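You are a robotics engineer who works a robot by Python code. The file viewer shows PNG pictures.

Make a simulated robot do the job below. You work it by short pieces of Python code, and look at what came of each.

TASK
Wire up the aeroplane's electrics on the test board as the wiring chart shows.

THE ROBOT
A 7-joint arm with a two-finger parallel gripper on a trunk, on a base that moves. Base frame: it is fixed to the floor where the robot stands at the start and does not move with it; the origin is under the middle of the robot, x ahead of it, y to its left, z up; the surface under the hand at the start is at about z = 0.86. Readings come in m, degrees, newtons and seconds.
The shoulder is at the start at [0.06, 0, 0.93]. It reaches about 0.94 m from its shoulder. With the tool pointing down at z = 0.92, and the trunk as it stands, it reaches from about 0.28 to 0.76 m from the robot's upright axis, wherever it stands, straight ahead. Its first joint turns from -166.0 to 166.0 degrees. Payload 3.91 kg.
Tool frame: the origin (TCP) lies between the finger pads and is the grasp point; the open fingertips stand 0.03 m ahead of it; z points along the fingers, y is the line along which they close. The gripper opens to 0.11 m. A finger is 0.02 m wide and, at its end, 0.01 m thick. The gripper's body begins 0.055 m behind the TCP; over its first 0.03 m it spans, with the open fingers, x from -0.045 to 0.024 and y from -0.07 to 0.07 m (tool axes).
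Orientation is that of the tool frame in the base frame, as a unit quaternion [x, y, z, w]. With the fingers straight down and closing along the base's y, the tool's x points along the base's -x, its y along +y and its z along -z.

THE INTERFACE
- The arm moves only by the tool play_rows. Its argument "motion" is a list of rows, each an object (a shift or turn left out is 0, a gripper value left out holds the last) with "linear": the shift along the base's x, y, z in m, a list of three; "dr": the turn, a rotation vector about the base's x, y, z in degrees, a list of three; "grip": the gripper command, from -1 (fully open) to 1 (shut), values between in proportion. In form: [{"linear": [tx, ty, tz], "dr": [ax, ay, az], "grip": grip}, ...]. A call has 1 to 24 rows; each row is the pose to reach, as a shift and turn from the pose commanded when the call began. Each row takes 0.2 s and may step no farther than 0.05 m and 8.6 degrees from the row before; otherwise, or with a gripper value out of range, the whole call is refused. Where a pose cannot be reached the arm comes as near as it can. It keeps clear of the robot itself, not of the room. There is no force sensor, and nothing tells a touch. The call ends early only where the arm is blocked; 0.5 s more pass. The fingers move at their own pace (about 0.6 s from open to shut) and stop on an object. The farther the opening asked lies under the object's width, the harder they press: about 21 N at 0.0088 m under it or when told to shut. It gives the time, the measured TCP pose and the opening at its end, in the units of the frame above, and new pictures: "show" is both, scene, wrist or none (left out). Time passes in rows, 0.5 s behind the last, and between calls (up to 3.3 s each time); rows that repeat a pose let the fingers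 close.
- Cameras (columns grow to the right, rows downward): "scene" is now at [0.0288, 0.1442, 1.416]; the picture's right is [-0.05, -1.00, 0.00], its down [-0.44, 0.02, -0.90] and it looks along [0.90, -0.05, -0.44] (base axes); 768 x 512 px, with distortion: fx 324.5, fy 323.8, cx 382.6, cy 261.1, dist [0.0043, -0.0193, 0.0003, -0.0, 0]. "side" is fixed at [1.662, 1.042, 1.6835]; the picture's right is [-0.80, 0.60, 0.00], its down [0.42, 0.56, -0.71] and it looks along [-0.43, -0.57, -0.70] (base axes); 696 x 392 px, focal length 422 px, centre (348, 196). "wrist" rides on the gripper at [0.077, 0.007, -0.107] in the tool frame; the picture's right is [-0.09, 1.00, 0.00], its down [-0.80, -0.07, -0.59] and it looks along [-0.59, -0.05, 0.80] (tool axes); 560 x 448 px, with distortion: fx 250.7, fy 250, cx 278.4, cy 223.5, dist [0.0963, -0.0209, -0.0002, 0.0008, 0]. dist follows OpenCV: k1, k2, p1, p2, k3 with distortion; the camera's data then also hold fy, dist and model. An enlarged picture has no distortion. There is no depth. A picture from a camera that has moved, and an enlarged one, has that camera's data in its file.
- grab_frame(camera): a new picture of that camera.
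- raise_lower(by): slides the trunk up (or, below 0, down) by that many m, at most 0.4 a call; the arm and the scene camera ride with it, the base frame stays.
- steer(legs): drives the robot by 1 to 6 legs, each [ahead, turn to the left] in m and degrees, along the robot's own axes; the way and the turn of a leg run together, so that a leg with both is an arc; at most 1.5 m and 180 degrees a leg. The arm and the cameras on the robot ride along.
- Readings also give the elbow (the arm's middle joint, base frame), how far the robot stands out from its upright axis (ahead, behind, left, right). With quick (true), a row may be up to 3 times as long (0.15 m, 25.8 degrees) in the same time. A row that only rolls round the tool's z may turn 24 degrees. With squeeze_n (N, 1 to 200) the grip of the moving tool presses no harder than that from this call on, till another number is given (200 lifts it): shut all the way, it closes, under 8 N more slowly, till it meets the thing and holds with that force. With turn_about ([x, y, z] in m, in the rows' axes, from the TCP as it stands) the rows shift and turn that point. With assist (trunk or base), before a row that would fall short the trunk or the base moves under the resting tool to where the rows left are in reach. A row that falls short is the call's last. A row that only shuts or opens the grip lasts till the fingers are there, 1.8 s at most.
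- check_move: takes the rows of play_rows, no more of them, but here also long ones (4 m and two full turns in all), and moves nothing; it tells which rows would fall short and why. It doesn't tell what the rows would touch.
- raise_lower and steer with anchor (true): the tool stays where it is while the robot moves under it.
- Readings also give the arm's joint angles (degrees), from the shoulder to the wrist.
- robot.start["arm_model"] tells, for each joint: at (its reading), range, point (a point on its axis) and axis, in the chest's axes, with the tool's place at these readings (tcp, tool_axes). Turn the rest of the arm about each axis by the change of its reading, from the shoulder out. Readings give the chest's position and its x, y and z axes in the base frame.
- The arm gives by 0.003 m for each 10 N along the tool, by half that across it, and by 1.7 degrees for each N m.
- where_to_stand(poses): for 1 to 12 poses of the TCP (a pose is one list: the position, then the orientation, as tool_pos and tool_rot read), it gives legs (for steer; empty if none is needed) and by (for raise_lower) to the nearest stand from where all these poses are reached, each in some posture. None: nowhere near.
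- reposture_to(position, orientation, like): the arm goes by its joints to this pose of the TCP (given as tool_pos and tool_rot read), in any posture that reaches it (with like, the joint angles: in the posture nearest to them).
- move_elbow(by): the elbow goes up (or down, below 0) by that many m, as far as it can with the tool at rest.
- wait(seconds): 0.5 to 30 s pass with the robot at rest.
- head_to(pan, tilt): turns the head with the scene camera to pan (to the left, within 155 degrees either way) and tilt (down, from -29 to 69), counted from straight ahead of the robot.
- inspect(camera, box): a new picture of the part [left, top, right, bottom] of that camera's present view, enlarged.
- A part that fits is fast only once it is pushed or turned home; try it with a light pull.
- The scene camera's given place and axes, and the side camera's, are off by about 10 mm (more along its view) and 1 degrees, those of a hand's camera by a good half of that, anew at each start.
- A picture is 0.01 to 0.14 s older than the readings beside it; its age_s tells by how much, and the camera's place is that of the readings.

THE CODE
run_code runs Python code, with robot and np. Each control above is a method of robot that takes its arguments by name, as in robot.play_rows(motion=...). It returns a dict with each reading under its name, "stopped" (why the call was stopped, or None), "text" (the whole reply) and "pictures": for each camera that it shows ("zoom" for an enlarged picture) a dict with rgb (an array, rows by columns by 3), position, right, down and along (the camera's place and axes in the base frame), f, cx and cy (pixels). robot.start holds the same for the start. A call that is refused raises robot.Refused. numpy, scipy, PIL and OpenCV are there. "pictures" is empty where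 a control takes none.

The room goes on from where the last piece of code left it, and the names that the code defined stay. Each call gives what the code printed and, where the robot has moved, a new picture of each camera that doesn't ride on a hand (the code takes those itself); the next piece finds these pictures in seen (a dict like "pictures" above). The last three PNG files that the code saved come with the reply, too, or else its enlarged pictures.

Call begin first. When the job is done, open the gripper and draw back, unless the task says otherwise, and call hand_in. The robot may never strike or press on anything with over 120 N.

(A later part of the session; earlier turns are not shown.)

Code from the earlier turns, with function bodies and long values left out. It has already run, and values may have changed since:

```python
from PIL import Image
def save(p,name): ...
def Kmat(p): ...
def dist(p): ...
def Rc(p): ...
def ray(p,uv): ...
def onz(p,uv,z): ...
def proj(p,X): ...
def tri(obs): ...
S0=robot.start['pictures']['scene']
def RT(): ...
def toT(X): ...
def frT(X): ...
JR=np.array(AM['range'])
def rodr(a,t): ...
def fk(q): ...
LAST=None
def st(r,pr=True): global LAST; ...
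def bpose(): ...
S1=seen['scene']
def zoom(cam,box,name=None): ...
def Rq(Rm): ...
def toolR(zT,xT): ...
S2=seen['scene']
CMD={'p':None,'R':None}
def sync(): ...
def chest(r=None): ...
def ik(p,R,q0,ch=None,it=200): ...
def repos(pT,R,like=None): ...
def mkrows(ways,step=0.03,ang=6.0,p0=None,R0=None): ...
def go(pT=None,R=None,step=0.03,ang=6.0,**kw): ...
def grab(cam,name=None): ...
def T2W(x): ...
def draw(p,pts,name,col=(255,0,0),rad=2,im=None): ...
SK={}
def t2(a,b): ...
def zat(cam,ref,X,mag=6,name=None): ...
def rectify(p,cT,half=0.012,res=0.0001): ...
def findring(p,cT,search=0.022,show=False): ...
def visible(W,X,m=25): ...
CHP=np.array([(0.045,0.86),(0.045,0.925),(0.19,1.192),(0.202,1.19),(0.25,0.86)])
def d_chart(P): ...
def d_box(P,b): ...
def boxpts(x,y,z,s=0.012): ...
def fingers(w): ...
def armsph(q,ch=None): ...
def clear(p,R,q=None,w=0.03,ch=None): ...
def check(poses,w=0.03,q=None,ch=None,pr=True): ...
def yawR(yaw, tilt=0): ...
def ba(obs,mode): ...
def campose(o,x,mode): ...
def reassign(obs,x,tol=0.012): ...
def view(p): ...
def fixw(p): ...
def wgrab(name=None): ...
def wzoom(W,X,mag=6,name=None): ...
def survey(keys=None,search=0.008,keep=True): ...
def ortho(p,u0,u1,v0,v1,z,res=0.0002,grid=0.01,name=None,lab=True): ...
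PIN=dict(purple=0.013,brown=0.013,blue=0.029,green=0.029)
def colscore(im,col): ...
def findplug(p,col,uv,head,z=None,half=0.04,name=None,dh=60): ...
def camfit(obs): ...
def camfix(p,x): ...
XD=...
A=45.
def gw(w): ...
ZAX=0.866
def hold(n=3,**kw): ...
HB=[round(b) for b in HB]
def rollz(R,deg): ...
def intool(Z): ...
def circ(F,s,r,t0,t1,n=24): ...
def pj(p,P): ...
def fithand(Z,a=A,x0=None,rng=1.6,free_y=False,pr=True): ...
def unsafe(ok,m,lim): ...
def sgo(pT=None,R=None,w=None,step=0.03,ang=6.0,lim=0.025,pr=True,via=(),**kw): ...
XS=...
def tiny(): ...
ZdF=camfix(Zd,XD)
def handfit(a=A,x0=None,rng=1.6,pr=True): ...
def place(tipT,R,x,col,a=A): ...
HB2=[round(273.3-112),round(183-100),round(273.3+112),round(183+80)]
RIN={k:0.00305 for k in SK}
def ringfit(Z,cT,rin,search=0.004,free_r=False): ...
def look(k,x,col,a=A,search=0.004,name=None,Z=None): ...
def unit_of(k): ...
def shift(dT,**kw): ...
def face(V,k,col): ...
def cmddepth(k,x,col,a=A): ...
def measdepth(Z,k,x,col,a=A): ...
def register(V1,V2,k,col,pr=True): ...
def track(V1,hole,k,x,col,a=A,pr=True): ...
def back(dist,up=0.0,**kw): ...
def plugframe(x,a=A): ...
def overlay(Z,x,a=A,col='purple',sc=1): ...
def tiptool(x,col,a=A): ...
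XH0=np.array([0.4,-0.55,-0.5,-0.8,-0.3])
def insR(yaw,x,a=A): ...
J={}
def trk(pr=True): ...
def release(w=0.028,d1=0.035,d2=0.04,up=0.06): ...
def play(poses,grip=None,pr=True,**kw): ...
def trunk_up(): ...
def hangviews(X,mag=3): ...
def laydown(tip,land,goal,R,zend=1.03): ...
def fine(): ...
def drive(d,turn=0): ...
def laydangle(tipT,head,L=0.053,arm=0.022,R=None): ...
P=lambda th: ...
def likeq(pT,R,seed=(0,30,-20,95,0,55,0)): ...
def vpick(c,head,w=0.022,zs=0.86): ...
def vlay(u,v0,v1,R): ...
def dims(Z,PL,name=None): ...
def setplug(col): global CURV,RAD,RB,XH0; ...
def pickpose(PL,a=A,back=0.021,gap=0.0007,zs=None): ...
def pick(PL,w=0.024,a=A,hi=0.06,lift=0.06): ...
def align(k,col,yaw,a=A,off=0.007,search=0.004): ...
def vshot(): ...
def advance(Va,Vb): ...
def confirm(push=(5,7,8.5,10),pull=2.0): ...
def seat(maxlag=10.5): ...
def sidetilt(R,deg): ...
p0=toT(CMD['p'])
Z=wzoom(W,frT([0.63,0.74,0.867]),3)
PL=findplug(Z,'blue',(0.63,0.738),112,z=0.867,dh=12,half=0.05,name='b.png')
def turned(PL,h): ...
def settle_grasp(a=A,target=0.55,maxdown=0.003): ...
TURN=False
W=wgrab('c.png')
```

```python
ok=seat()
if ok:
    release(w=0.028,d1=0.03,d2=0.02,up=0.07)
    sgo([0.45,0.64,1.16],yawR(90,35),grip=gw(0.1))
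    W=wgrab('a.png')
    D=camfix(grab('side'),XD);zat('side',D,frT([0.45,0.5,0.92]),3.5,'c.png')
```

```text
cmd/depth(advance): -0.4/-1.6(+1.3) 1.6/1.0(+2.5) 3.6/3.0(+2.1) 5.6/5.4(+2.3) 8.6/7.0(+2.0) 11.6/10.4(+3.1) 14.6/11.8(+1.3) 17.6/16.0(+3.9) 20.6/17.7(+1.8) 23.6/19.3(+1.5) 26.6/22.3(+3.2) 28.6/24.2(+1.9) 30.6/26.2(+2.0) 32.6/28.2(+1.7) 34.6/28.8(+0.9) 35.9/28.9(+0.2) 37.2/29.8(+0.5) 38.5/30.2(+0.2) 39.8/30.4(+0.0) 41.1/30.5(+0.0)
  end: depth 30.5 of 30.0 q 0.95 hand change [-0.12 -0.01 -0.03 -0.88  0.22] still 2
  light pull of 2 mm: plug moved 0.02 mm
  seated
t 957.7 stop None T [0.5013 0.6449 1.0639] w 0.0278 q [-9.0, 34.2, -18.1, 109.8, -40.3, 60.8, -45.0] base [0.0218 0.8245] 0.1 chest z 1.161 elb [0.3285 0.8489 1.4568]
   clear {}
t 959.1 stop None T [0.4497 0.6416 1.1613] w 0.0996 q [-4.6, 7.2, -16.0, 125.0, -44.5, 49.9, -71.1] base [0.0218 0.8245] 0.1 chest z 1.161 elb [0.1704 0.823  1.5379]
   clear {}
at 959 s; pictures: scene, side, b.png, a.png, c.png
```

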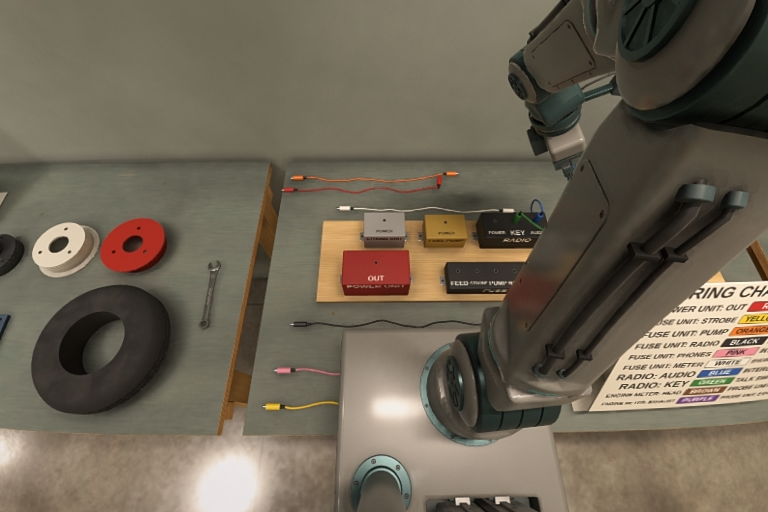

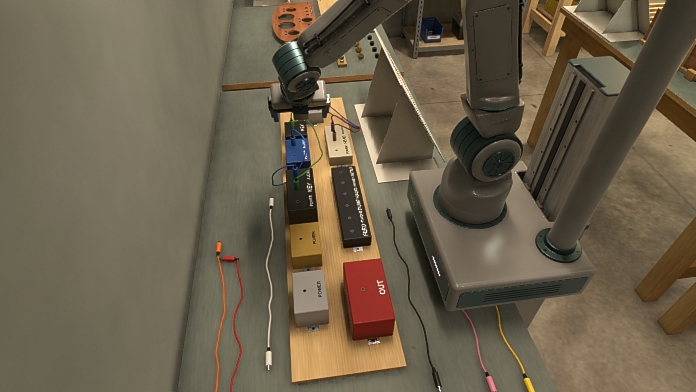

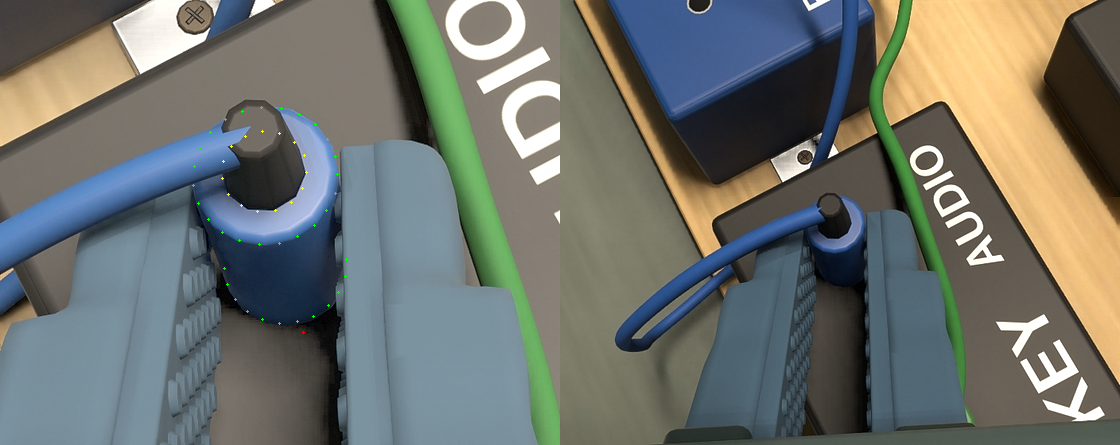

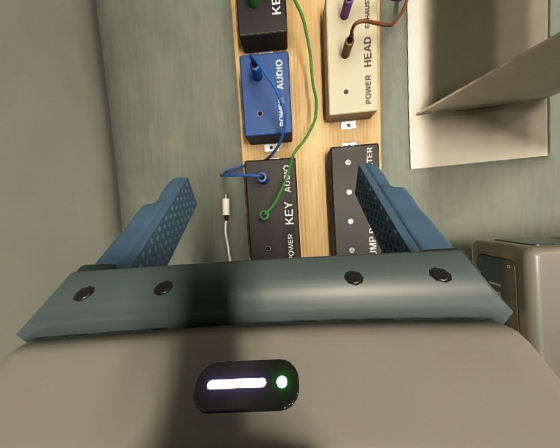

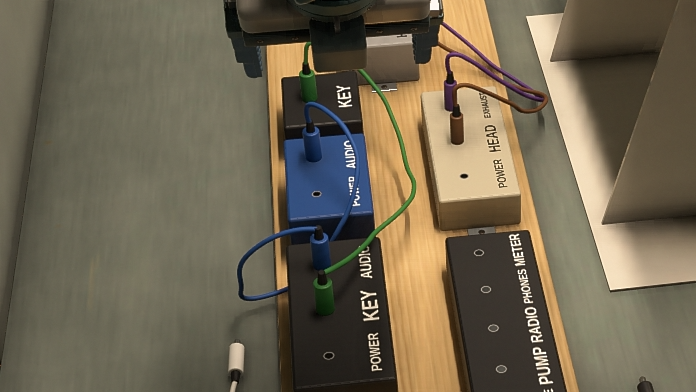

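```python
sgo([0.55,0.90,1.14],yawR(90,10),pr=False)
sgo([0.555,1.075,1.03],yawR(95,0),grip=gw(0.07))
W=wgrab();Z=wzoom(W,frT([0.555,1.06,ZAX]),3);setplug('white')
PL=findplug(Z,'white',(0.555,1.06),90,dh=20,half=0.045,name='b.png')
P=turned(PL,PL['h']+14);pT,R=pickpose(P,gap=0.0012);okk,m,q=check(mkrows([(frT(pT+[0,0,0.06]),R),(frT(pT),R)]),w=0.026)
if PL['fit']>0.65 and m['h_box']>0.006:
    TURN=True
    try: XH=pick(P,w=0.027)
    finally: TURN=False
    sgo([0.58,0.97,1.10],yawR(95,0),ang=5,pr=False)
    sgo([0.575,0.88,1.24],yawR(90,A),ang=5,pr=False)
    sgo([0.565,0.84,1.42],None,step=0.012)
    W=wgrab('c.png')
```

```text
t 963.3 stop None T [0.5554 1.0753 1.0308] w 0.0696 q [-23.6, 35.8, 6.1, 97.8, -4.8, 46.8, -63.3] base [0.0218 0.8245] 0.1 chest z 1.1607 elb [0.3183 0.9299 1.4488]
   clear {}
  plug white 0.5624 1.0668 head 89.5 fit 0.85
  check ik True jm 44 q [  18.   65.   38.   98.   18.   33. -117.] {'h_chart': 0.437, 'h_wall': 0.11, 'h_tab': 0.033, 'f_tab': 0.001, 'h_box': 0.009, 'f_box': 0.027, 'a_chart': 0.135, 'a_wall': 0.11, 'a_box': 0.06}
t 968.1 stop None T [0.5647 1.0471 0.8908] w 0.0268 q [18.6, 65.5, 38.3, 98.1, 17.7, 33.5, -116.7] base [0.0218 0.8244] 0.1 chest z 1.1609 elb [0.4299 0.7319 1.2933]
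   clear {'h_tab': 0.034, 'f_tab': 0.002, 'h_box': 0.009, 'f_box': 0.027, 'a_box': 0.061}
  hand fit [ 1.22 -0.54 -0.72 -0.46 -0.48] edges [0.58 0.8  0.81]
  width 0.0104
  hand fit [ 1.25 -0.57 -0.45 -0.35 -0.48] edges [0.51 0.79 0.84]
t 981.4 stop None T [0.5648 0.8406 1.4211] w 0.0104 q [-18.5, 18.8, 0.0, 68.1, -43.9, 105.3, -78.9] base [0.0218 0.8245] 0.1 chest z 1.1609 elb [0.2349 0.8733 1.5076]
   clear {}
at 982 s; pictures: scene, side, b.png, a.png, c.png
```

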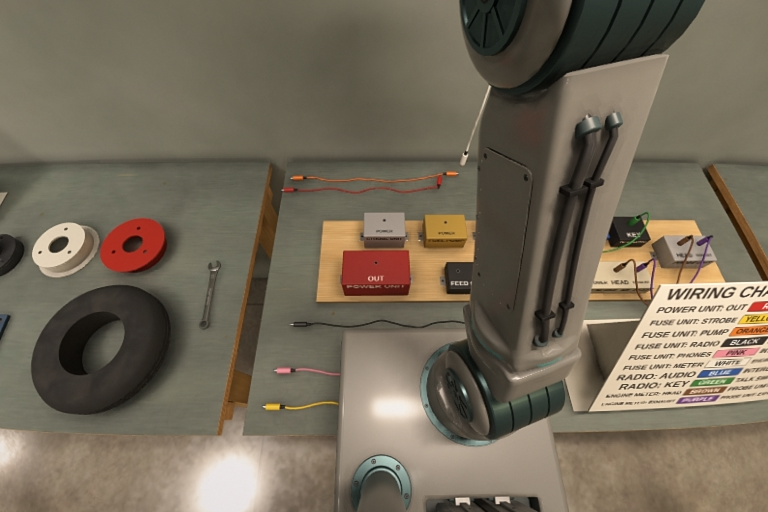

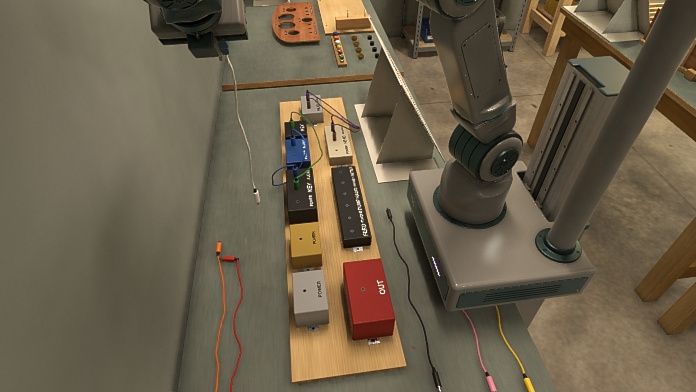

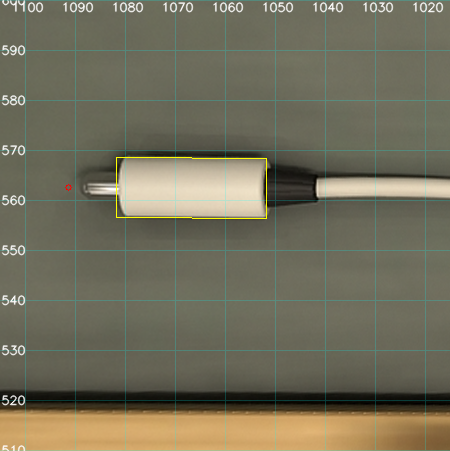

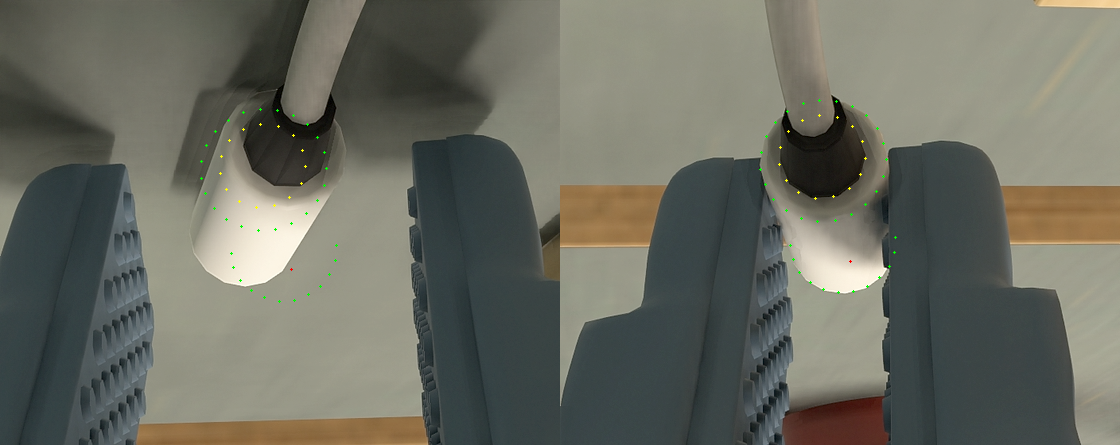

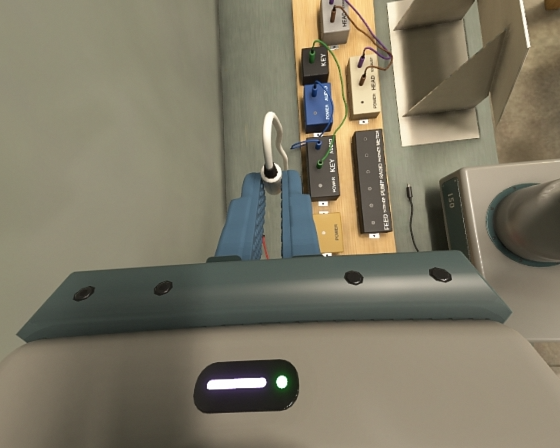

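```python
r=st(robot.steer(legs=[[-0.27,0]]));sync()
RI=insR(90,XH)
sgo([0.20,0.90,1.38],RI,step=0.008);robot.wait(seconds=12)
Z1,Z2=hangviews([0.185,0.86,0.99],3);W=wgrab('a.png')
```

```text
t 984.7 stop None T [0.2954 0.8403 1.4207] w 0.0105 q [-18.5, 18.8, 0.0, 68.1, -43.9, 105.3, -78.8] base [-0.2436  0.8256] 0.1 chest z 1.1612 elb [-0.0328  0.8753  1.5081]
t 988.6 stop None T [0.1994 0.9004 1.3784] w 0.0104 q [-26.0, 8.0, 4.5, 89.5, -39.7, 105.3, -62.3] base [-0.2437  0.8256] 0.1 chest z 1.1612 elb [-0.1022  0.8677  1.5319]
   clear {}
at 1001 s; pictures: scene, side, b.png, c.png, a.png
```

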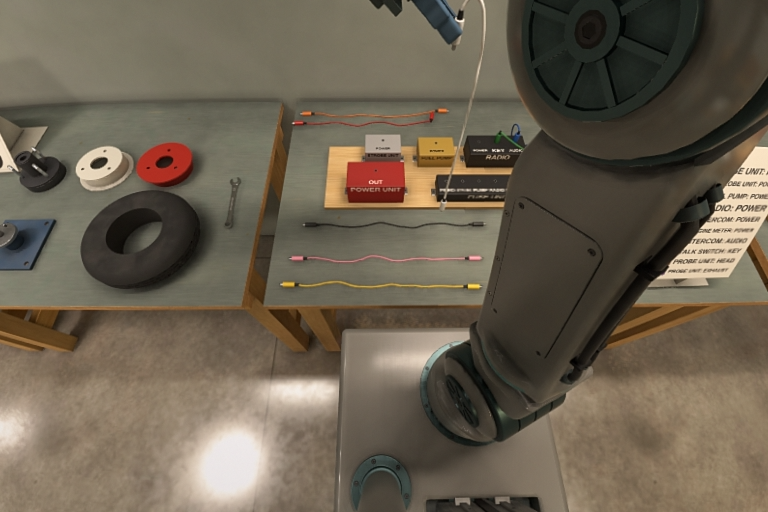

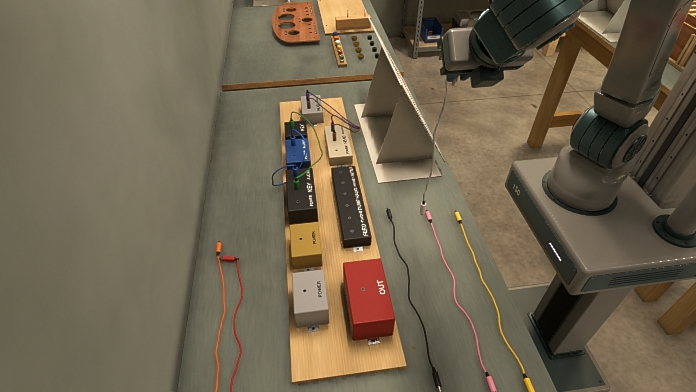

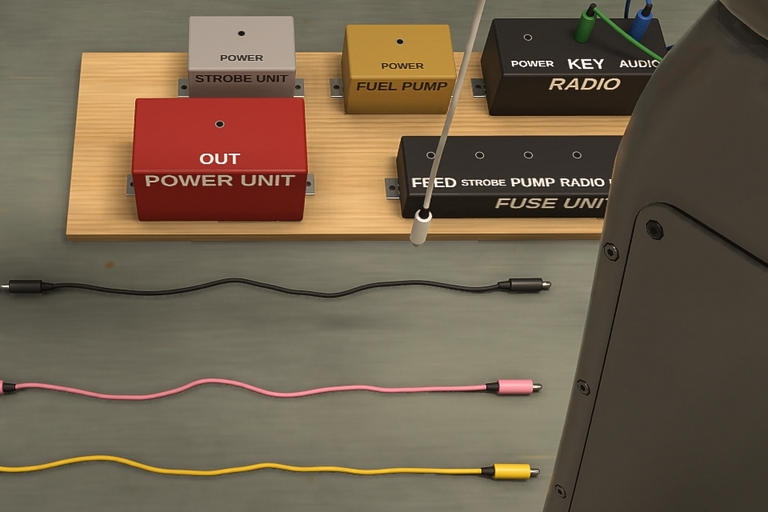

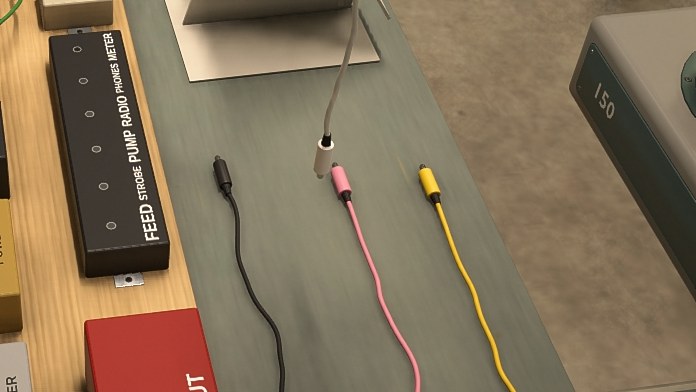

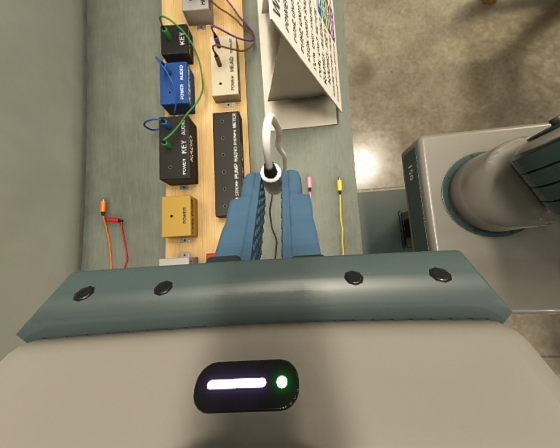

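```python
X=tri([(Z1,(417,247)),(Z2,(320,180))]);tip=toT(X[0]);print(tip,X[1])
for c_ in ['red','orange','yellow','black','pink','white']: PIN[c_]=0.009
laydown(tip,[0.178,0.86,0.86],[0.351,0.60],RI,zend=1.02)
W=wgrab('c.png')
ok=align('fMETER','white',90)
```

```text
[0.1985 0.8328 0.9818] [0.0009, 0.0009]
  hang offset [-0.0015 -0.0672 -0.3982]
t 1022.5 stop None T [0.3512 0.5999 1.0197] w 0.0104 q [1.5, 44.0, -9.6, 96.8, -55.5, 48.0, -56.3] base [-0.2437  0.8256] 0.1 chest z 1.1612 elb [0.1066 0.8093 1.4108]
   clear {'h_chart': 0.075}
  hand fit [ 1.35 -0.51 -0.24 -1.16 -0.1 ] edges [0.55 0.76 0.9 ]
t 1026.0 stop None T [0.3512 0.5905 0.9591] w 0.0104 q [0.9, 51.2, -11.8, 96.3, -59.2, 42.8, -49.9] base [-0.2437  0.8256] 0.1 chest z 1.1612 elb [0.139  0.8128 1.3709]
   clear {'h_chart': 0.062, 'f_tab': 0.07, 'h_box': 0.054, 'f_box': 0.022}
  hand fit [ 1.42 -0.54 -0.1  -1.33  0.04] edges [0.57 0.88 0.91]
  hole-SK [-0.24 -0.86  0.  ] hole-tip [ 0.25  5.52 -9.28] score 0.79 r 3.19
  cmd depth -2.58 meas -2.3 tracked hole-tip [ 0.06 -0.22 -3.06] q 0.87
at 1028 s; pictures: scene, side, c.png, a.png
```

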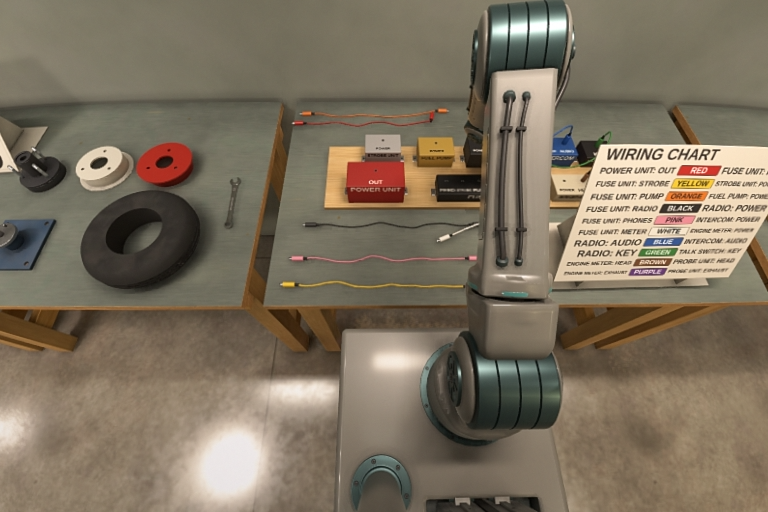

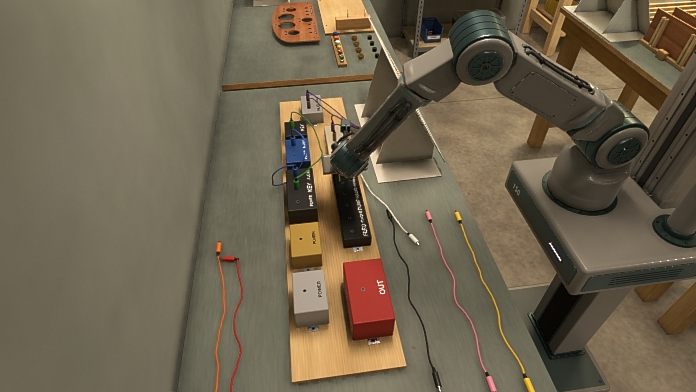

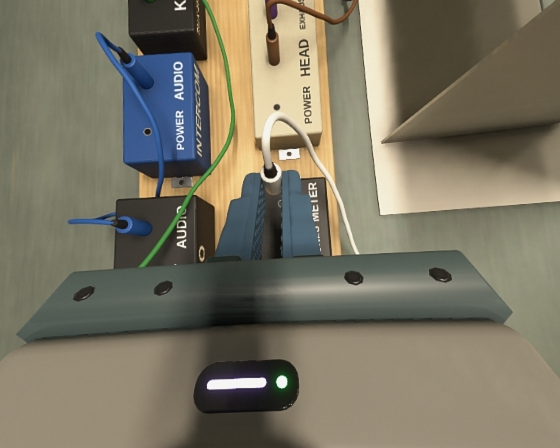

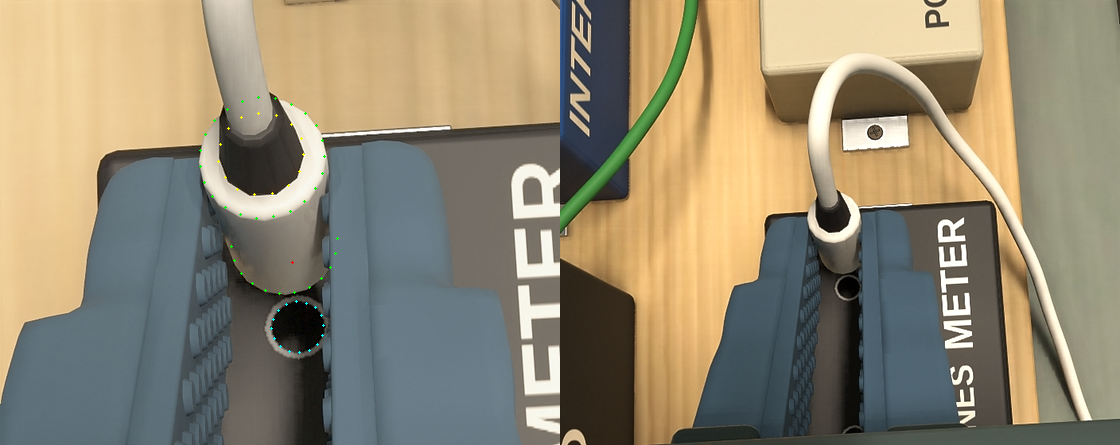

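```python
for k_ in SK:
    if RIN[k_]==0.00305: RIN[k_]=0.00315
ok=seat()
if ok:
    release(w=0.026,d1=0.035,d2=0.04,up=0.06)
    c=toT(onz(camfix(grab('side'),XD),(414,239),ZAX));print(c)
    sgo([c[0]+0.015,c[1]+0.005,1.04],yawR(115,0),grip=gw(0.07))
    W=wgrab('c.png');Z=wzoom(W,frT(c),3)
    PL=findplug(Z,'white',c[:2],115,dh=30,half=0.045,name='a.png')
    pT,R=pickpose(PL,gap=0.0012);okk,m,q=check(mkrows([(frT(pT+[0,0,0.06]),R),(frT(pT),R)]),w=0.024)
```

```text
cmd/depth(advance): -0.6/-0.7(+2.3) 1.4/0.7(+1.4) 3.4/1.8(+0.8) 5.4/3.0(+1.1) 7.4/3.7(+0.8) 9.4/4.4(+0.7) 11.4/6.9(+2.4) 13.4/9.0(+2.1) 15.4/9.2(-0.0) 16.7/9.2(-0.0) 18.0/9.3(-0.0)
  end: depth 9.3 of 9.0 q 0.92 hand change [-0.19 -0.01 -0.49 -0.46  0.12] still 3
  light pull of 2 mm: plug moved 0.01 mm
  seated
t 1041.8 stop None T [0.3519 0.6488 1.0514] w 0.0256 q [-3.0, 39.9, -8.5, 98.3, -53.2, 53.1, -56.4] base [-0.2437  0.8256] 0.1 chest z 1.1616 elb [0.087  0.8349 1.4291]
   clear {}
[0.1965 0.8056 0.866 ]
t 1044.4 stop None T [0.2117 0.8117 1.0405] w 0.0701 q [21.9, 20.7, 22.9, 125.0, -13.1, 36.6, -105.0] base [-0.2437  0.8256] 0.1 chest z 1.1616 elb [-0.0217  0.7773  1.5044]
   clear {}
  plug white 0.196 0.8073 head 114.0 fit 0.86
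  check ik True jm 23 q [  45.   60.   31.  107.    5.   51. -139.] {'h_chart': 0.033, 'h_wall': 0.459, 'h_tab': 0.033, 'f_tab': 0.001, 'h_box': 0.019, 'f_box': 0.051, 'a_chart': -0.025, 'a_wall': 0.447, 'a_box': 0.058}
at 1044 s; pictures: scene, side, b.png, c.png, a.png
```

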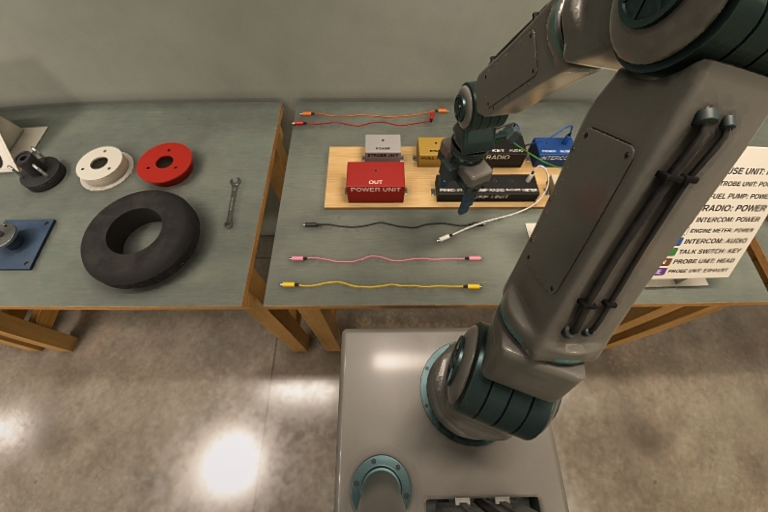

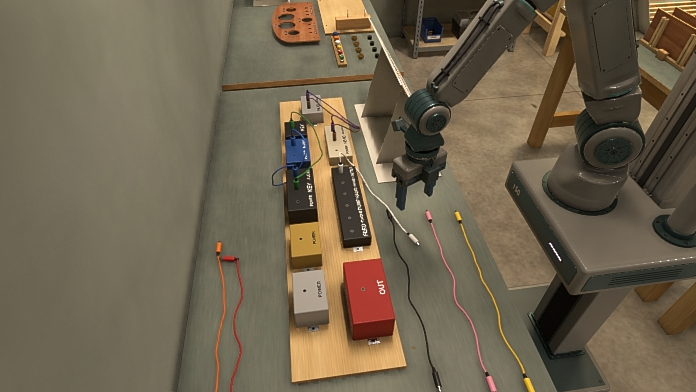

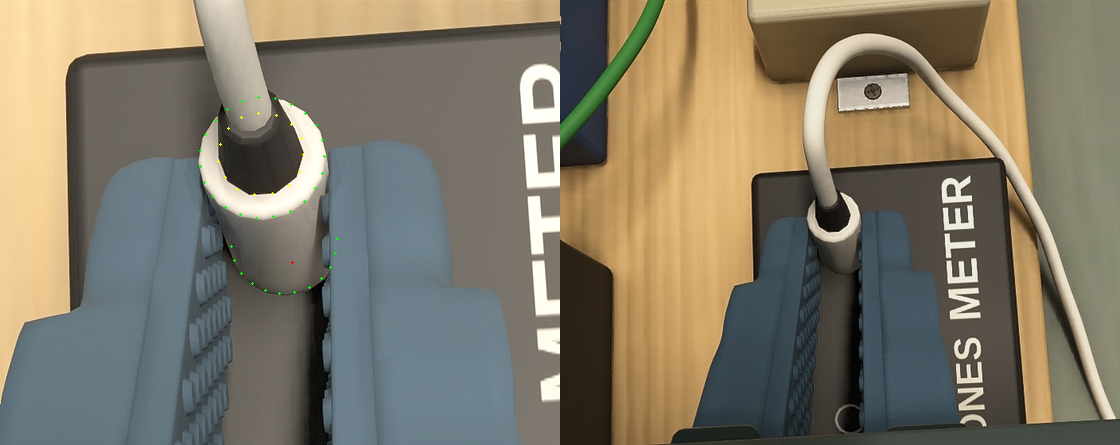

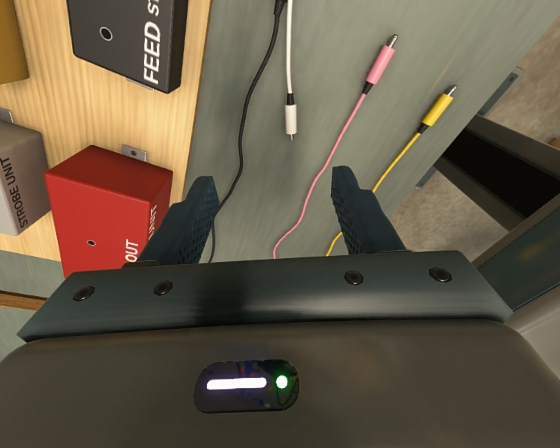

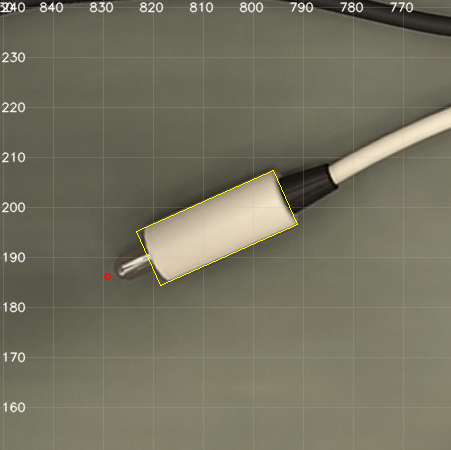

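```python
def postures(pT,R,then=(),w=0.03):
    out=[];q0=np.array(LAST['joint angles'])
    for j3 in (-75,-60,-45,-30,-15,0,15,30):
        s=q0.copy();s[0]+=(j3-s[2])*0.7;s[2]=j3;q,ok=ik(frT(pT),R,s)
        if not ok: continue
        ps=mkrows([(frT(a),b) for a,b in then],p0=frT(pT),R0=R) if then else [(frT(pT),R)]
        ok2,m,q2=check(ps,w,q=q,pr=False);jm=min(np.minimum(qq-JR[:,0],JR[:,1]-qq).min() for qq in (q,q2))
        cp,cR=chest();mm={}
        for t in np.linspace(0,1,15):
            qq=q0+(q-q0)*t;P,Rm,_,_=fk(qq)
            for k_,v in clear(cp+cR@P,cR@Rm,qq,LAST['width']).items(): mm[k_]=min(mm.get(k_,9),v)
        out.append((q,m,mm,jm,ok2));print(np.round(q),'->',np.round(q2),ok2,'jm',round(jm),'a_chart',round(m['a_chart'],3),'a_box',round(m['a_box'],3),'| way',{k_:round(float(mm[k_]),3) for k_ in ('h_chart','a_chart','f_box')})
    return out
o=postures(pT+[0,0,0.17],yawR(PL['h'],-25),then=[(pT+[0,0,0.06],R),(pT,R)])
```

```text
[ -12.   28.  -34.  117.   36.   64. -158.] -> [  13.   55.  -10.  107.   43.   64. -171.] True jm 1 a_chart 0.027 a_box 0.058 | way {'h_chart': 0.058, 'a_chart': 0.087, 'f_box': 0.11}
[  -7.   26.  -27.  117.   33.   62. -155.] -> [  13.   55.  -10.  107.   43.   64. -171.] True jm 1 a_chart 0.027 a_box 0.058 | way {'h_chart': 0.058, 'a_chart': 0.087, 'f_box': 0.111}
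[   0.   25.  -18.  117.   30.   61. -152.] -> [  13.   55.  -10.  107.   43.   63. -171.] True jm 1 a_chart 0.027 a_box 0.058 | way {'h_chart': 0.058, 'a_chart': 0.087, 'f_box': 0.111}
[   9.   24.   -8.  117.   26.   59. -148.] -> [  19.   54.   -2.  107.   37.   60. -166.] True jm 6 a_chart 0.027 a_box 0.058 | way {'h_chart': 0.058, 'a_chart': 0.087, 'f_box': 0.111}
[  18.   24.    3.  117.   22.   57. -144.] -> [  26.   54.    7.  107.   30.   57. -160.] True jm 12 a_chart 0.019 a_box 0.058 | way {'h_chart': 0.058, 'a_chart': 0.087, 'f_box': 0.111}
[  27.   24.   15.  117.   17.   56. -139.] -> [  33.   55.   16.  107.   22.   54. -153.] True jm 19 a_chart 0.003 a_box 0.058 | way {'h_chart': 0.058, 'a_chart': 0.087, 'f_box': 0.111}
[  37.   26.   26.  117.   11.   55. -133.] -> [  40.   57.   24.  107.   13.   52. -145.] True jm 27 a_chart -0.013 a_box 0.058 | way {'h_chart': 0.058, 'a_chart': 0.087, 'f_box': 0.111}
[  46.   28.   37.  117.    5.   54. -127.] -> [  46.   60.   32.  107.    4.   51. -137.] True jm 30 a_chart -0.027 a_box 0.058 | way {'h_chart': 0.058, 'a_chart': 0.087, 'f_box': 0.111}
at 1044 s; pictures: none, as the robot has not moved
```

```python
print('strut feet',toT(onz(ZdF,(527,365),0.863)),toT(onz(ZdF,(463,162),0.863)))
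X=tri([(camfix(S0,XS),(275,187)),(camfix(S1,XS),(559,152)),(camfix(S2,XS),(598,146))]);print('top left',toT(X[0]),X[1])
X=tri([(camfix(S0,XS),(255,285)),(camfix(S1,XS),(538,277))]);print('bottom left',toT(X[0]),X[1])
def d_prism(P,poly,vr):
    q=P[:,[0,2]];d=np.full(len(P),9.);ins=np.ones(len(P),bool)
    for i in range(len(poly)):
        a,b=poly[i],poly[(i+1)%len(poly)];e=b-a;t=np.clip((q-a)@e/(e@e),0,1);d=np.minimum(d,np.linalg.norm(q-a-t[:,None]*e,axis=1))
        ins&=(e[0]*(q[:,1]-a[1])-e[1]*(q[:,0]-a[0]))<0
    d=np.where(ins,0,d);dv=np.maximum(0,np.maximum(vr[0]-P[:,1],P[:,1]-vr[1]));return np.hypot(d,dv)
PANEL=np.array([(0.045,0.91),(0.043,0.925),(0.19,1.192),(0.203,1.186),(0.056,0.905)])
def d_chart(P): return np.minimum(d_prism(P,CHP,(0.21,0.53)),d_prism(P,PANEL,(0.155,0.588)))
o=postures(pT+[0,0,0.17],yawR(PL['h'],-25),then=[(pT+[0,0,0.06],R),(pT,R)])
```

```text
strut feet [0.2341 0.499  0.863 ] [0.2367 0.2459 0.863 ]
top left [0.2018 0.5852 1.1749] [0.0007, 0.0018, 0.0023]
bottom left [0.0529 0.58   0.9185] [0.0006, 0.0006]
[ -12.   28.  -34.  117.   36.   64. -158.] -> [  13.   55.  -10.  107.   43.   64. -171.] True jm 1 a_chart 0.052 a_box 0.058 | way {'h_chart': 0.073, 'a_chart': 0.09, 'f_box': 0.11}
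[  -7.   26.  -27.  117.   33.   62. -155.] -> [  13.   55.  -10.  107.   43.   64. -171.] True jm 1 a_chart 0.051 a_box 0.058 | way {'h_chart': 0.073, 'a_chart': 0.09, 'f_box': 0.111}
[   0.   25.  -18.  117.   30.   61. -152.] -> [  13.   55.  -10.  107.   43.   63. -171.] True jm 1 a_chart 0.045 a_box 0.058 | way {'h_chart': 0.073, 'a_chart': 0.09, 'f_box': 0.111}
[   9.   24.   -8.  117.   26.   59. -148.] -> [  19.   54.   -2.  107.   37.   60. -166.] True jm 6 a_chart 0.037 a_box 0.058 | way {'h_chart': 0.073, 'a_chart': 0.09, 'f_box': 0.111}
[  18.   24.    3.  117.   22.   57. -144.] -> [  26.   54.    7.  107.   30.   57. -160.] True jm 12 a_chart 0.021 a_box 0.058 | way {'h_chart': 0.073, 'a_chart': 0.09, 'f_box': 0.111}
[  27.   24.   15.  117.   17.   56. -139.] -> [  33.   55.   16.  107.   22.   54. -153.] True jm 19 a_chart 0.005 a_box 0.058 | way {'h_chart': 0.073, 'a_chart': 0.09, 'f_box': 0.111}
[  37.   26.   26.  117.   11.   55. -133.] -> [  40.   57.   24.  107.   13.   52. -145.] True jm 27 a_chart -0.012 a_box 0.058 | way {'h_chart': 0.073, 'a_chart': 0.09, 'f_box': 0.111}
[  46.   28.   37.  117.    5.   54. -127.] -> [  46.   60.   32.  107.    4.   51. -137.] True jm 30 a_chart -0.025 a_box 0.058 | way {'h_chart': 0.073, 'a_chart': 0.09, 'f_box': 0.111}
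at 1044 s; pictures: none, as the robot has not moved
```

```python
repos(pT+[0,0,0.17],yawR(PL['h'],-25),like=o[2][0])
XH=pick(PL,w=0.024)
```

```text
t 1046.1 stop None T [0.2049 0.7889 1.0588] w 0.0701 q [0.3, 24.7, -17.8, 117.2, 29.8, 60.4, -151.5] base [-0.2437  0.8256] 0.1 chest z 1.1617 elb [0.008  0.8118 1.4926]
t 1051.1 stop None T [0.2043 0.7907 0.8942] w 0.0238 q [24.4, 53.6, 4.8, 107.5, 31.6, 57.7, -161.1] base [-0.2437  0.8256] 0.1 chest z 1.1618 elb [0.1143 0.6913 1.3573]
REFUSED at row 3 of 4 True [  25.   54.    5.  107.   32.   57. -161.] {'h_chart': 0.093, 'h_wall': 0.459, 'h_tab': 0.034, 'f_tab': 0.002, 'h_box': 0.019, 'f_box': 0.052, 'a_chart': 0.025, 'a_wall': 0.447, 'a_box': 0.059}
Traceback (most recent call last):
  File "code93", line 3, in <module>
    XH=pick(PL,w=0.024)
  File "code70", line 18, in pick
    sgo(pT+[0,0,0.014],R,step=0.012,pr=False);sgo(pT+[0,0,0.001],R,step=0.004)
                                              ~~~^^^^^^^^^^^^^^^^^^^^^^^^^^^^^
  File "code29", line 17, in sgo
    if unsafe(ok,m,lim): st(LAST);print('REFUSED at row',i,'of',len(ps),ok,np.round(q),{k:round(float(v),3) for k,v in m.items()}); raise RuntimeError('unsafe')
                                                                                                                                    ^^^^^^^^^^^^^^^^^^^^^^^^^^^^
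RuntimeError: unsafe
at 1051 s; pictures: scene, side
```

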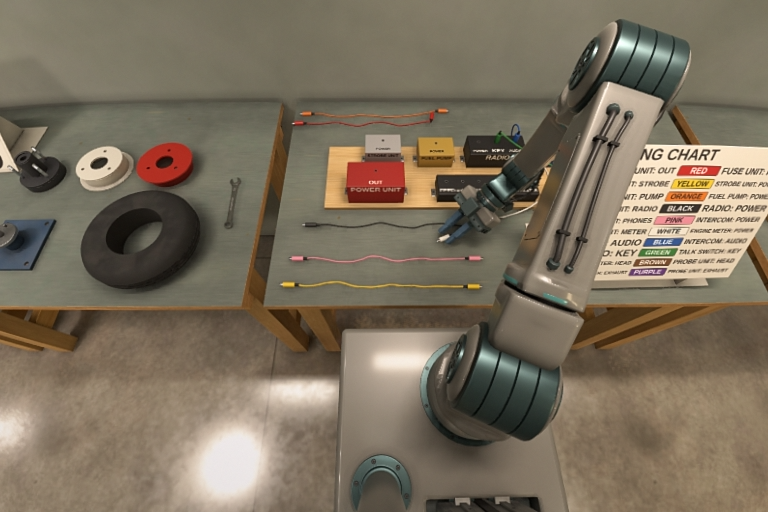

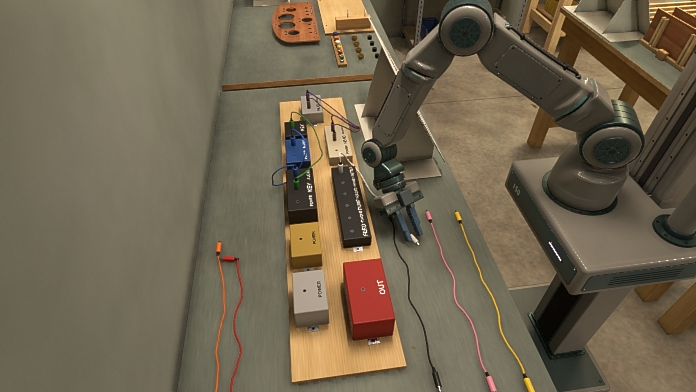

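```python
go(pT+[0,0,0.001],R,step=0.004)
Za_,Zb_,XH=settle_grasp(A,target=XH0[0]+0.15)
assert 0.009<LAST['width']<0.0125
sgo(toT(CMD['p'])+[0.012,0.005,0.06],yawR(PL['h'],-38),step=0.012,lim=0.018)
sgo([0.27,0.76,1.04],yawR(100,0),ang=5,lim=0.018)
sgo([0.31,0.70,1.10],yawR(80,A),ang=5)
Z,XH=handfit(x0=XH);Image.fromarray(overlay(Z,XH,A,'white')).save('a.png');W=wgrab('c.png')
```

```text
t 1051.6 stop None T [0.2041 0.7875 0.8914] w 0.0238 q [25.7, 54.0, 6.4, 107.4, 30.2, 57.0, -160.0] base [-0.2437  0.8256] 0.1 chest z 1.161 elb [0.1147 0.6859 1.3543]
  hand fit [ 1.62 -1.55 -0.84 -0.46 -0.05] edges [0.53 0.84 0.8 ]
  hand fit [ 0.68 -0.52 -0.69 -0.62 -0.1 ] edges [0.6  0.85 0.81]
  width 0.0108
t 1055.4 stop None T [0.2162 0.7943 0.9508] w 0.0108 q [22.6, 43.8, 5.8, 110.8, 28.5, 56.2, -154.1] base [-0.2437  0.8256] 0.1 chest z 1.1611 elb [0.086  0.721  1.4091]
   clear {'f_tab': 0.06, 'h_box': 0.065, 'f_box': 0.072, 'a_chart': 0.05}
t 1058.1 stop None T [0.2697 0.7604 1.0407] w 0.0108 q [-1.6, 26.5, -12.0, 113.2, 8.2, 41.0, -115.6] base [-0.2437  0.8256] 0.1 chest z 1.1611 elb [0.0176 0.8208 1.4842]
   clear {}
t 1060.5 stop None T [0.3103 0.6989 1.1012] w 0.0108 q [-31.8, 39.9, -41.5, 100.6, -23.9, 55.4, -68.6] base [-0.2437  0.8256] 0.1 chest z 1.161 elb [0.0575 0.9419 1.4326]
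   clear {}
  hand fit [ 0.65 -0.51 -0.99 -1.27 -0.05] edges [0.56 0.67 0.91]
at 1061 s; pictures: scene, side, a.png, c.png
```

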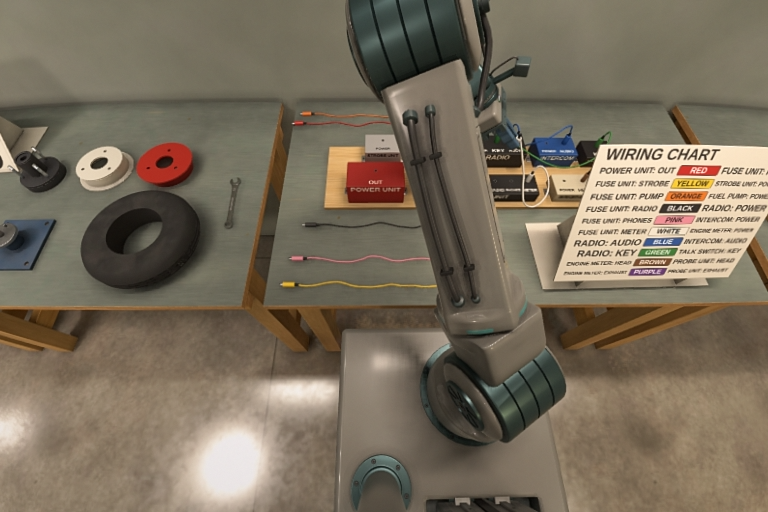

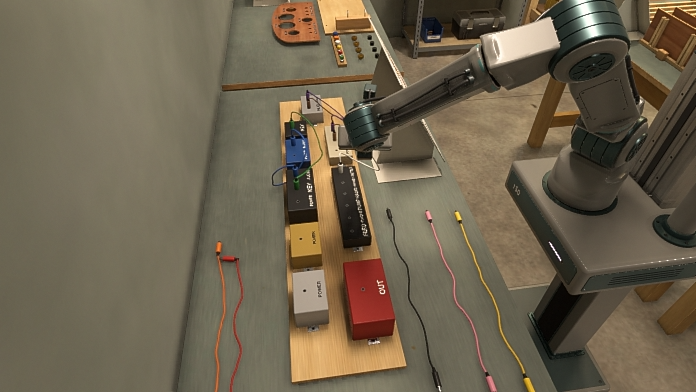

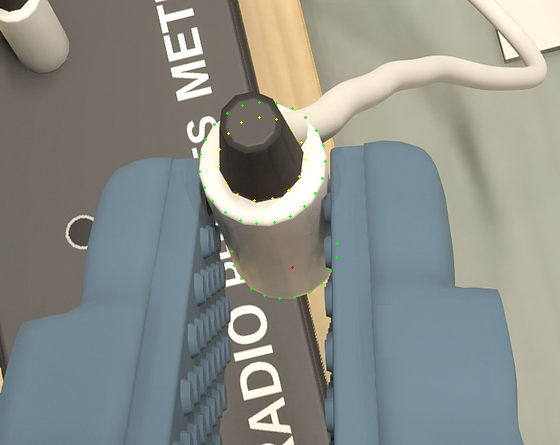

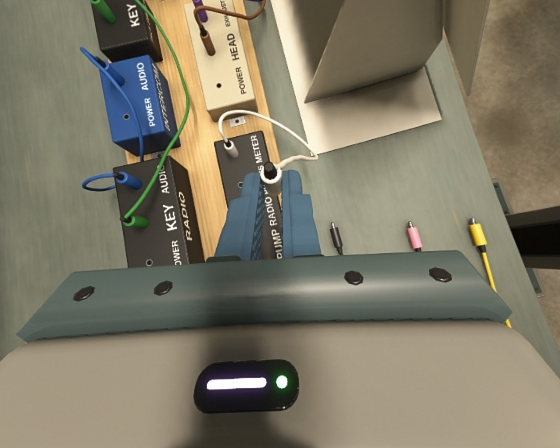

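```python
drive(0.10)
sgo([0.33,0.58,1.11],yawR(60,A),step=0.02,pr=False)
sgo([0.345,0.47,1.08],yawR(45,A),step=0.015,pr=False)
sgo([0.36,0.485,1.01],None,step=0.012)
W=wgrab('c.png')
SK['ePOWER']=SK['ePOWER']+[-0.0003,-0.001,0]
def align(k,col,yaw,a=A,off=0.008,search=0.004):
    Z,x=handfit(a);R=insR(yaw,x,a);hv=np.array([np.cos(np.radians(yaw)),np.sin(np.radians(yaw)),0]);sy=RT().T@R[:,1]*0.0015
    sgo(place(SK[k]-hv*off+sy+[0,0,0.03],R,x,col,a),R,step=0.012,pr=False)
    sgo(place(SK[k]-hv*off+sy+[0,0,0.009],R,x,col,a),R,step=0.006);hold(2,pr=False)
    Z,x=handfit(a,x0=x);d,tp,im,Z=look(k,x,col,a,search,Z=Z);V1=fixw(zoom('wrist',HB2))
    J.clear();J.update(k=k,col=col,a=a,x=x,V1=V1,hole=d['c'],yaw=yaw)
    Image.fromarray(np.hstack([im,V1['rgb']])).save('a.png')
    if d['score']<0.3: print('  hole not seen well');return False
    e=d['c']-tp;shift([e[0],e[1],e[2]+0.003],step=0.004);hold(2,pr=False)
    return fine()
ok=align('ePOWER','white',45)
```

```text
t 1063.2 stop None T [0.3096 0.7011 1.1003] w 0.0108 q [-42.5, 29.9, -48.8, 120.9, -30.8, 48.5, -60.7] base [-0.1379  0.8283] -0.1 chest z 1.1609 elb [0.0938 0.945  1.4777]
t 1069.4 stop None T [0.361  0.4846 1.0107] w 0.0108 q [-1.6, 58.9, -41.6, 83.3, -9.0, 61.2, -67.9] base [-0.138   0.8284] -0.1 chest z 1.1611 elb [0.2571 0.8063 1.3322]
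   clear {'f_box': 0.074}
  hand fit [ 0.89 -0.54 -0.38 -1.18  0.12] edges [0.54 0.79 0.92]
t 1071.7 stop None T [0.3622 0.4852 0.9559] w 0.0108 q [-0.7, 64.3, -39.8, 82.4, -8.3, 58.3, -64.8] base [-0.138   0.8284] -0.1 chest z 1.1611 elb [0.2722 0.8053 1.3017]
   clear {'f_tab': 0.069, 'h_box': 0.05, 'f_box': 0.022}
  hand fit [ 0.93 -0.56  0.04 -1.36  0.2 ] edges [0.53 0.88 0.92]
  hole-SK [ 0.53 -0.73  0.  ] hole-tip [ 6.42  3.79 -8.21] score 0.6 r 3.23
  cmd depth -3.37 meas -3.62 tracked hole-tip [-0.07  0.58 -3.01] q 0.68
at 1074 s; pictures: scene, side, c.png, a.png
```

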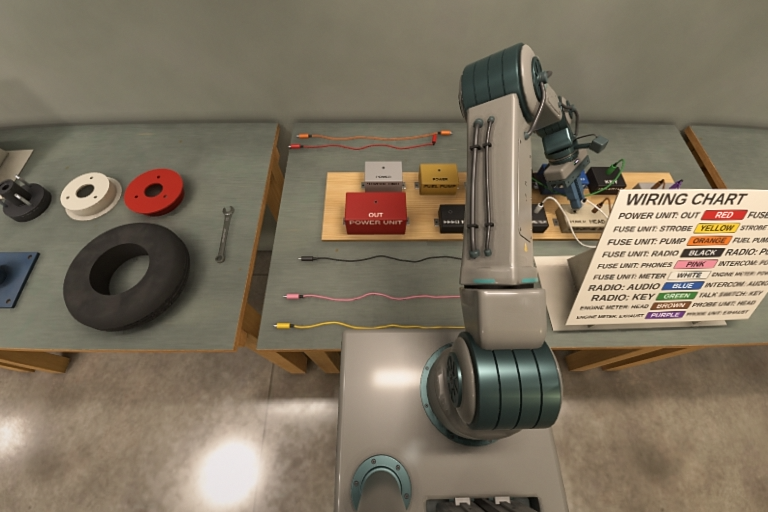

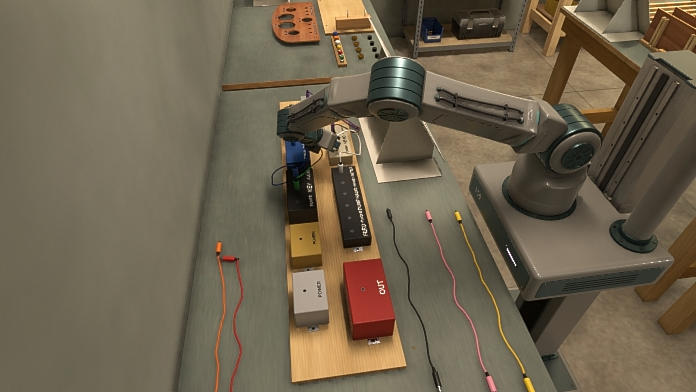

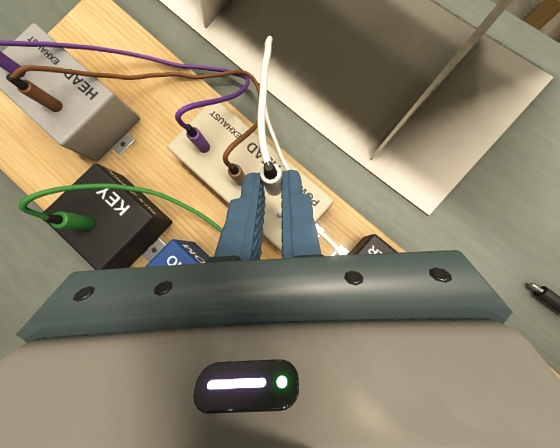

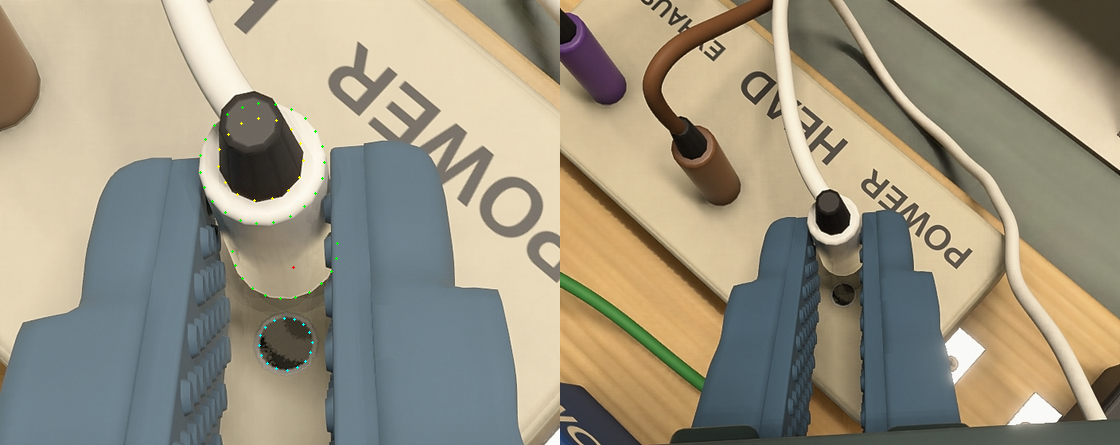

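```python
ok=seat()
if ok:
    release(w=0.026,d1=0.03,d2=0.01,up=0.09)
    sgo([0.38,0.62,1.14],yawR(45,20),pr=False)
    W=wgrab('c.png')
    sgo([0.33,0.76,1.12],yawR(-30,0),pr=False)
    drive(-0.14)
    sgo([0.145,0.73,1.03],yawR(-90,-8),grip=gw(0.06))
    W=wgrab();Z=wzoom(W,frT([0.143,0.715,ZAX]),3);setplug('pink')
    PL=findplug(Z,'pink',(0.143,0.715),-90,dh=20,half=0.045,name='a.png')
```

```text
cmd/depth(advance): -1.4/-1.0(+2.1) 0.6/0.8(+1.9) 2.6/1.9(+1.1) 4.6/3.1(+1.2) 6.6/3.9(+0.5) 8.6/4.6(+0.7) 10.6/5.1(+0.6) 11.9/7.8(+2.7) 13.9/9.3(+1.5) 15.9/9.3(-0.1) 17.2/9.4(+0.0) 18.5/10.6(+1.1) 19.8/11.8(+1.1) 21.1/13.3(+1.1) 22.4/13.9(+0.4)
  end: depth 13.9 of 9.0 q 0.92 hand change [ 0.55 -0.12 -2.42 -1.07  0.21] still 0
  NOT SEATED
at 1085 s; pictures: scene, side, b.png
```

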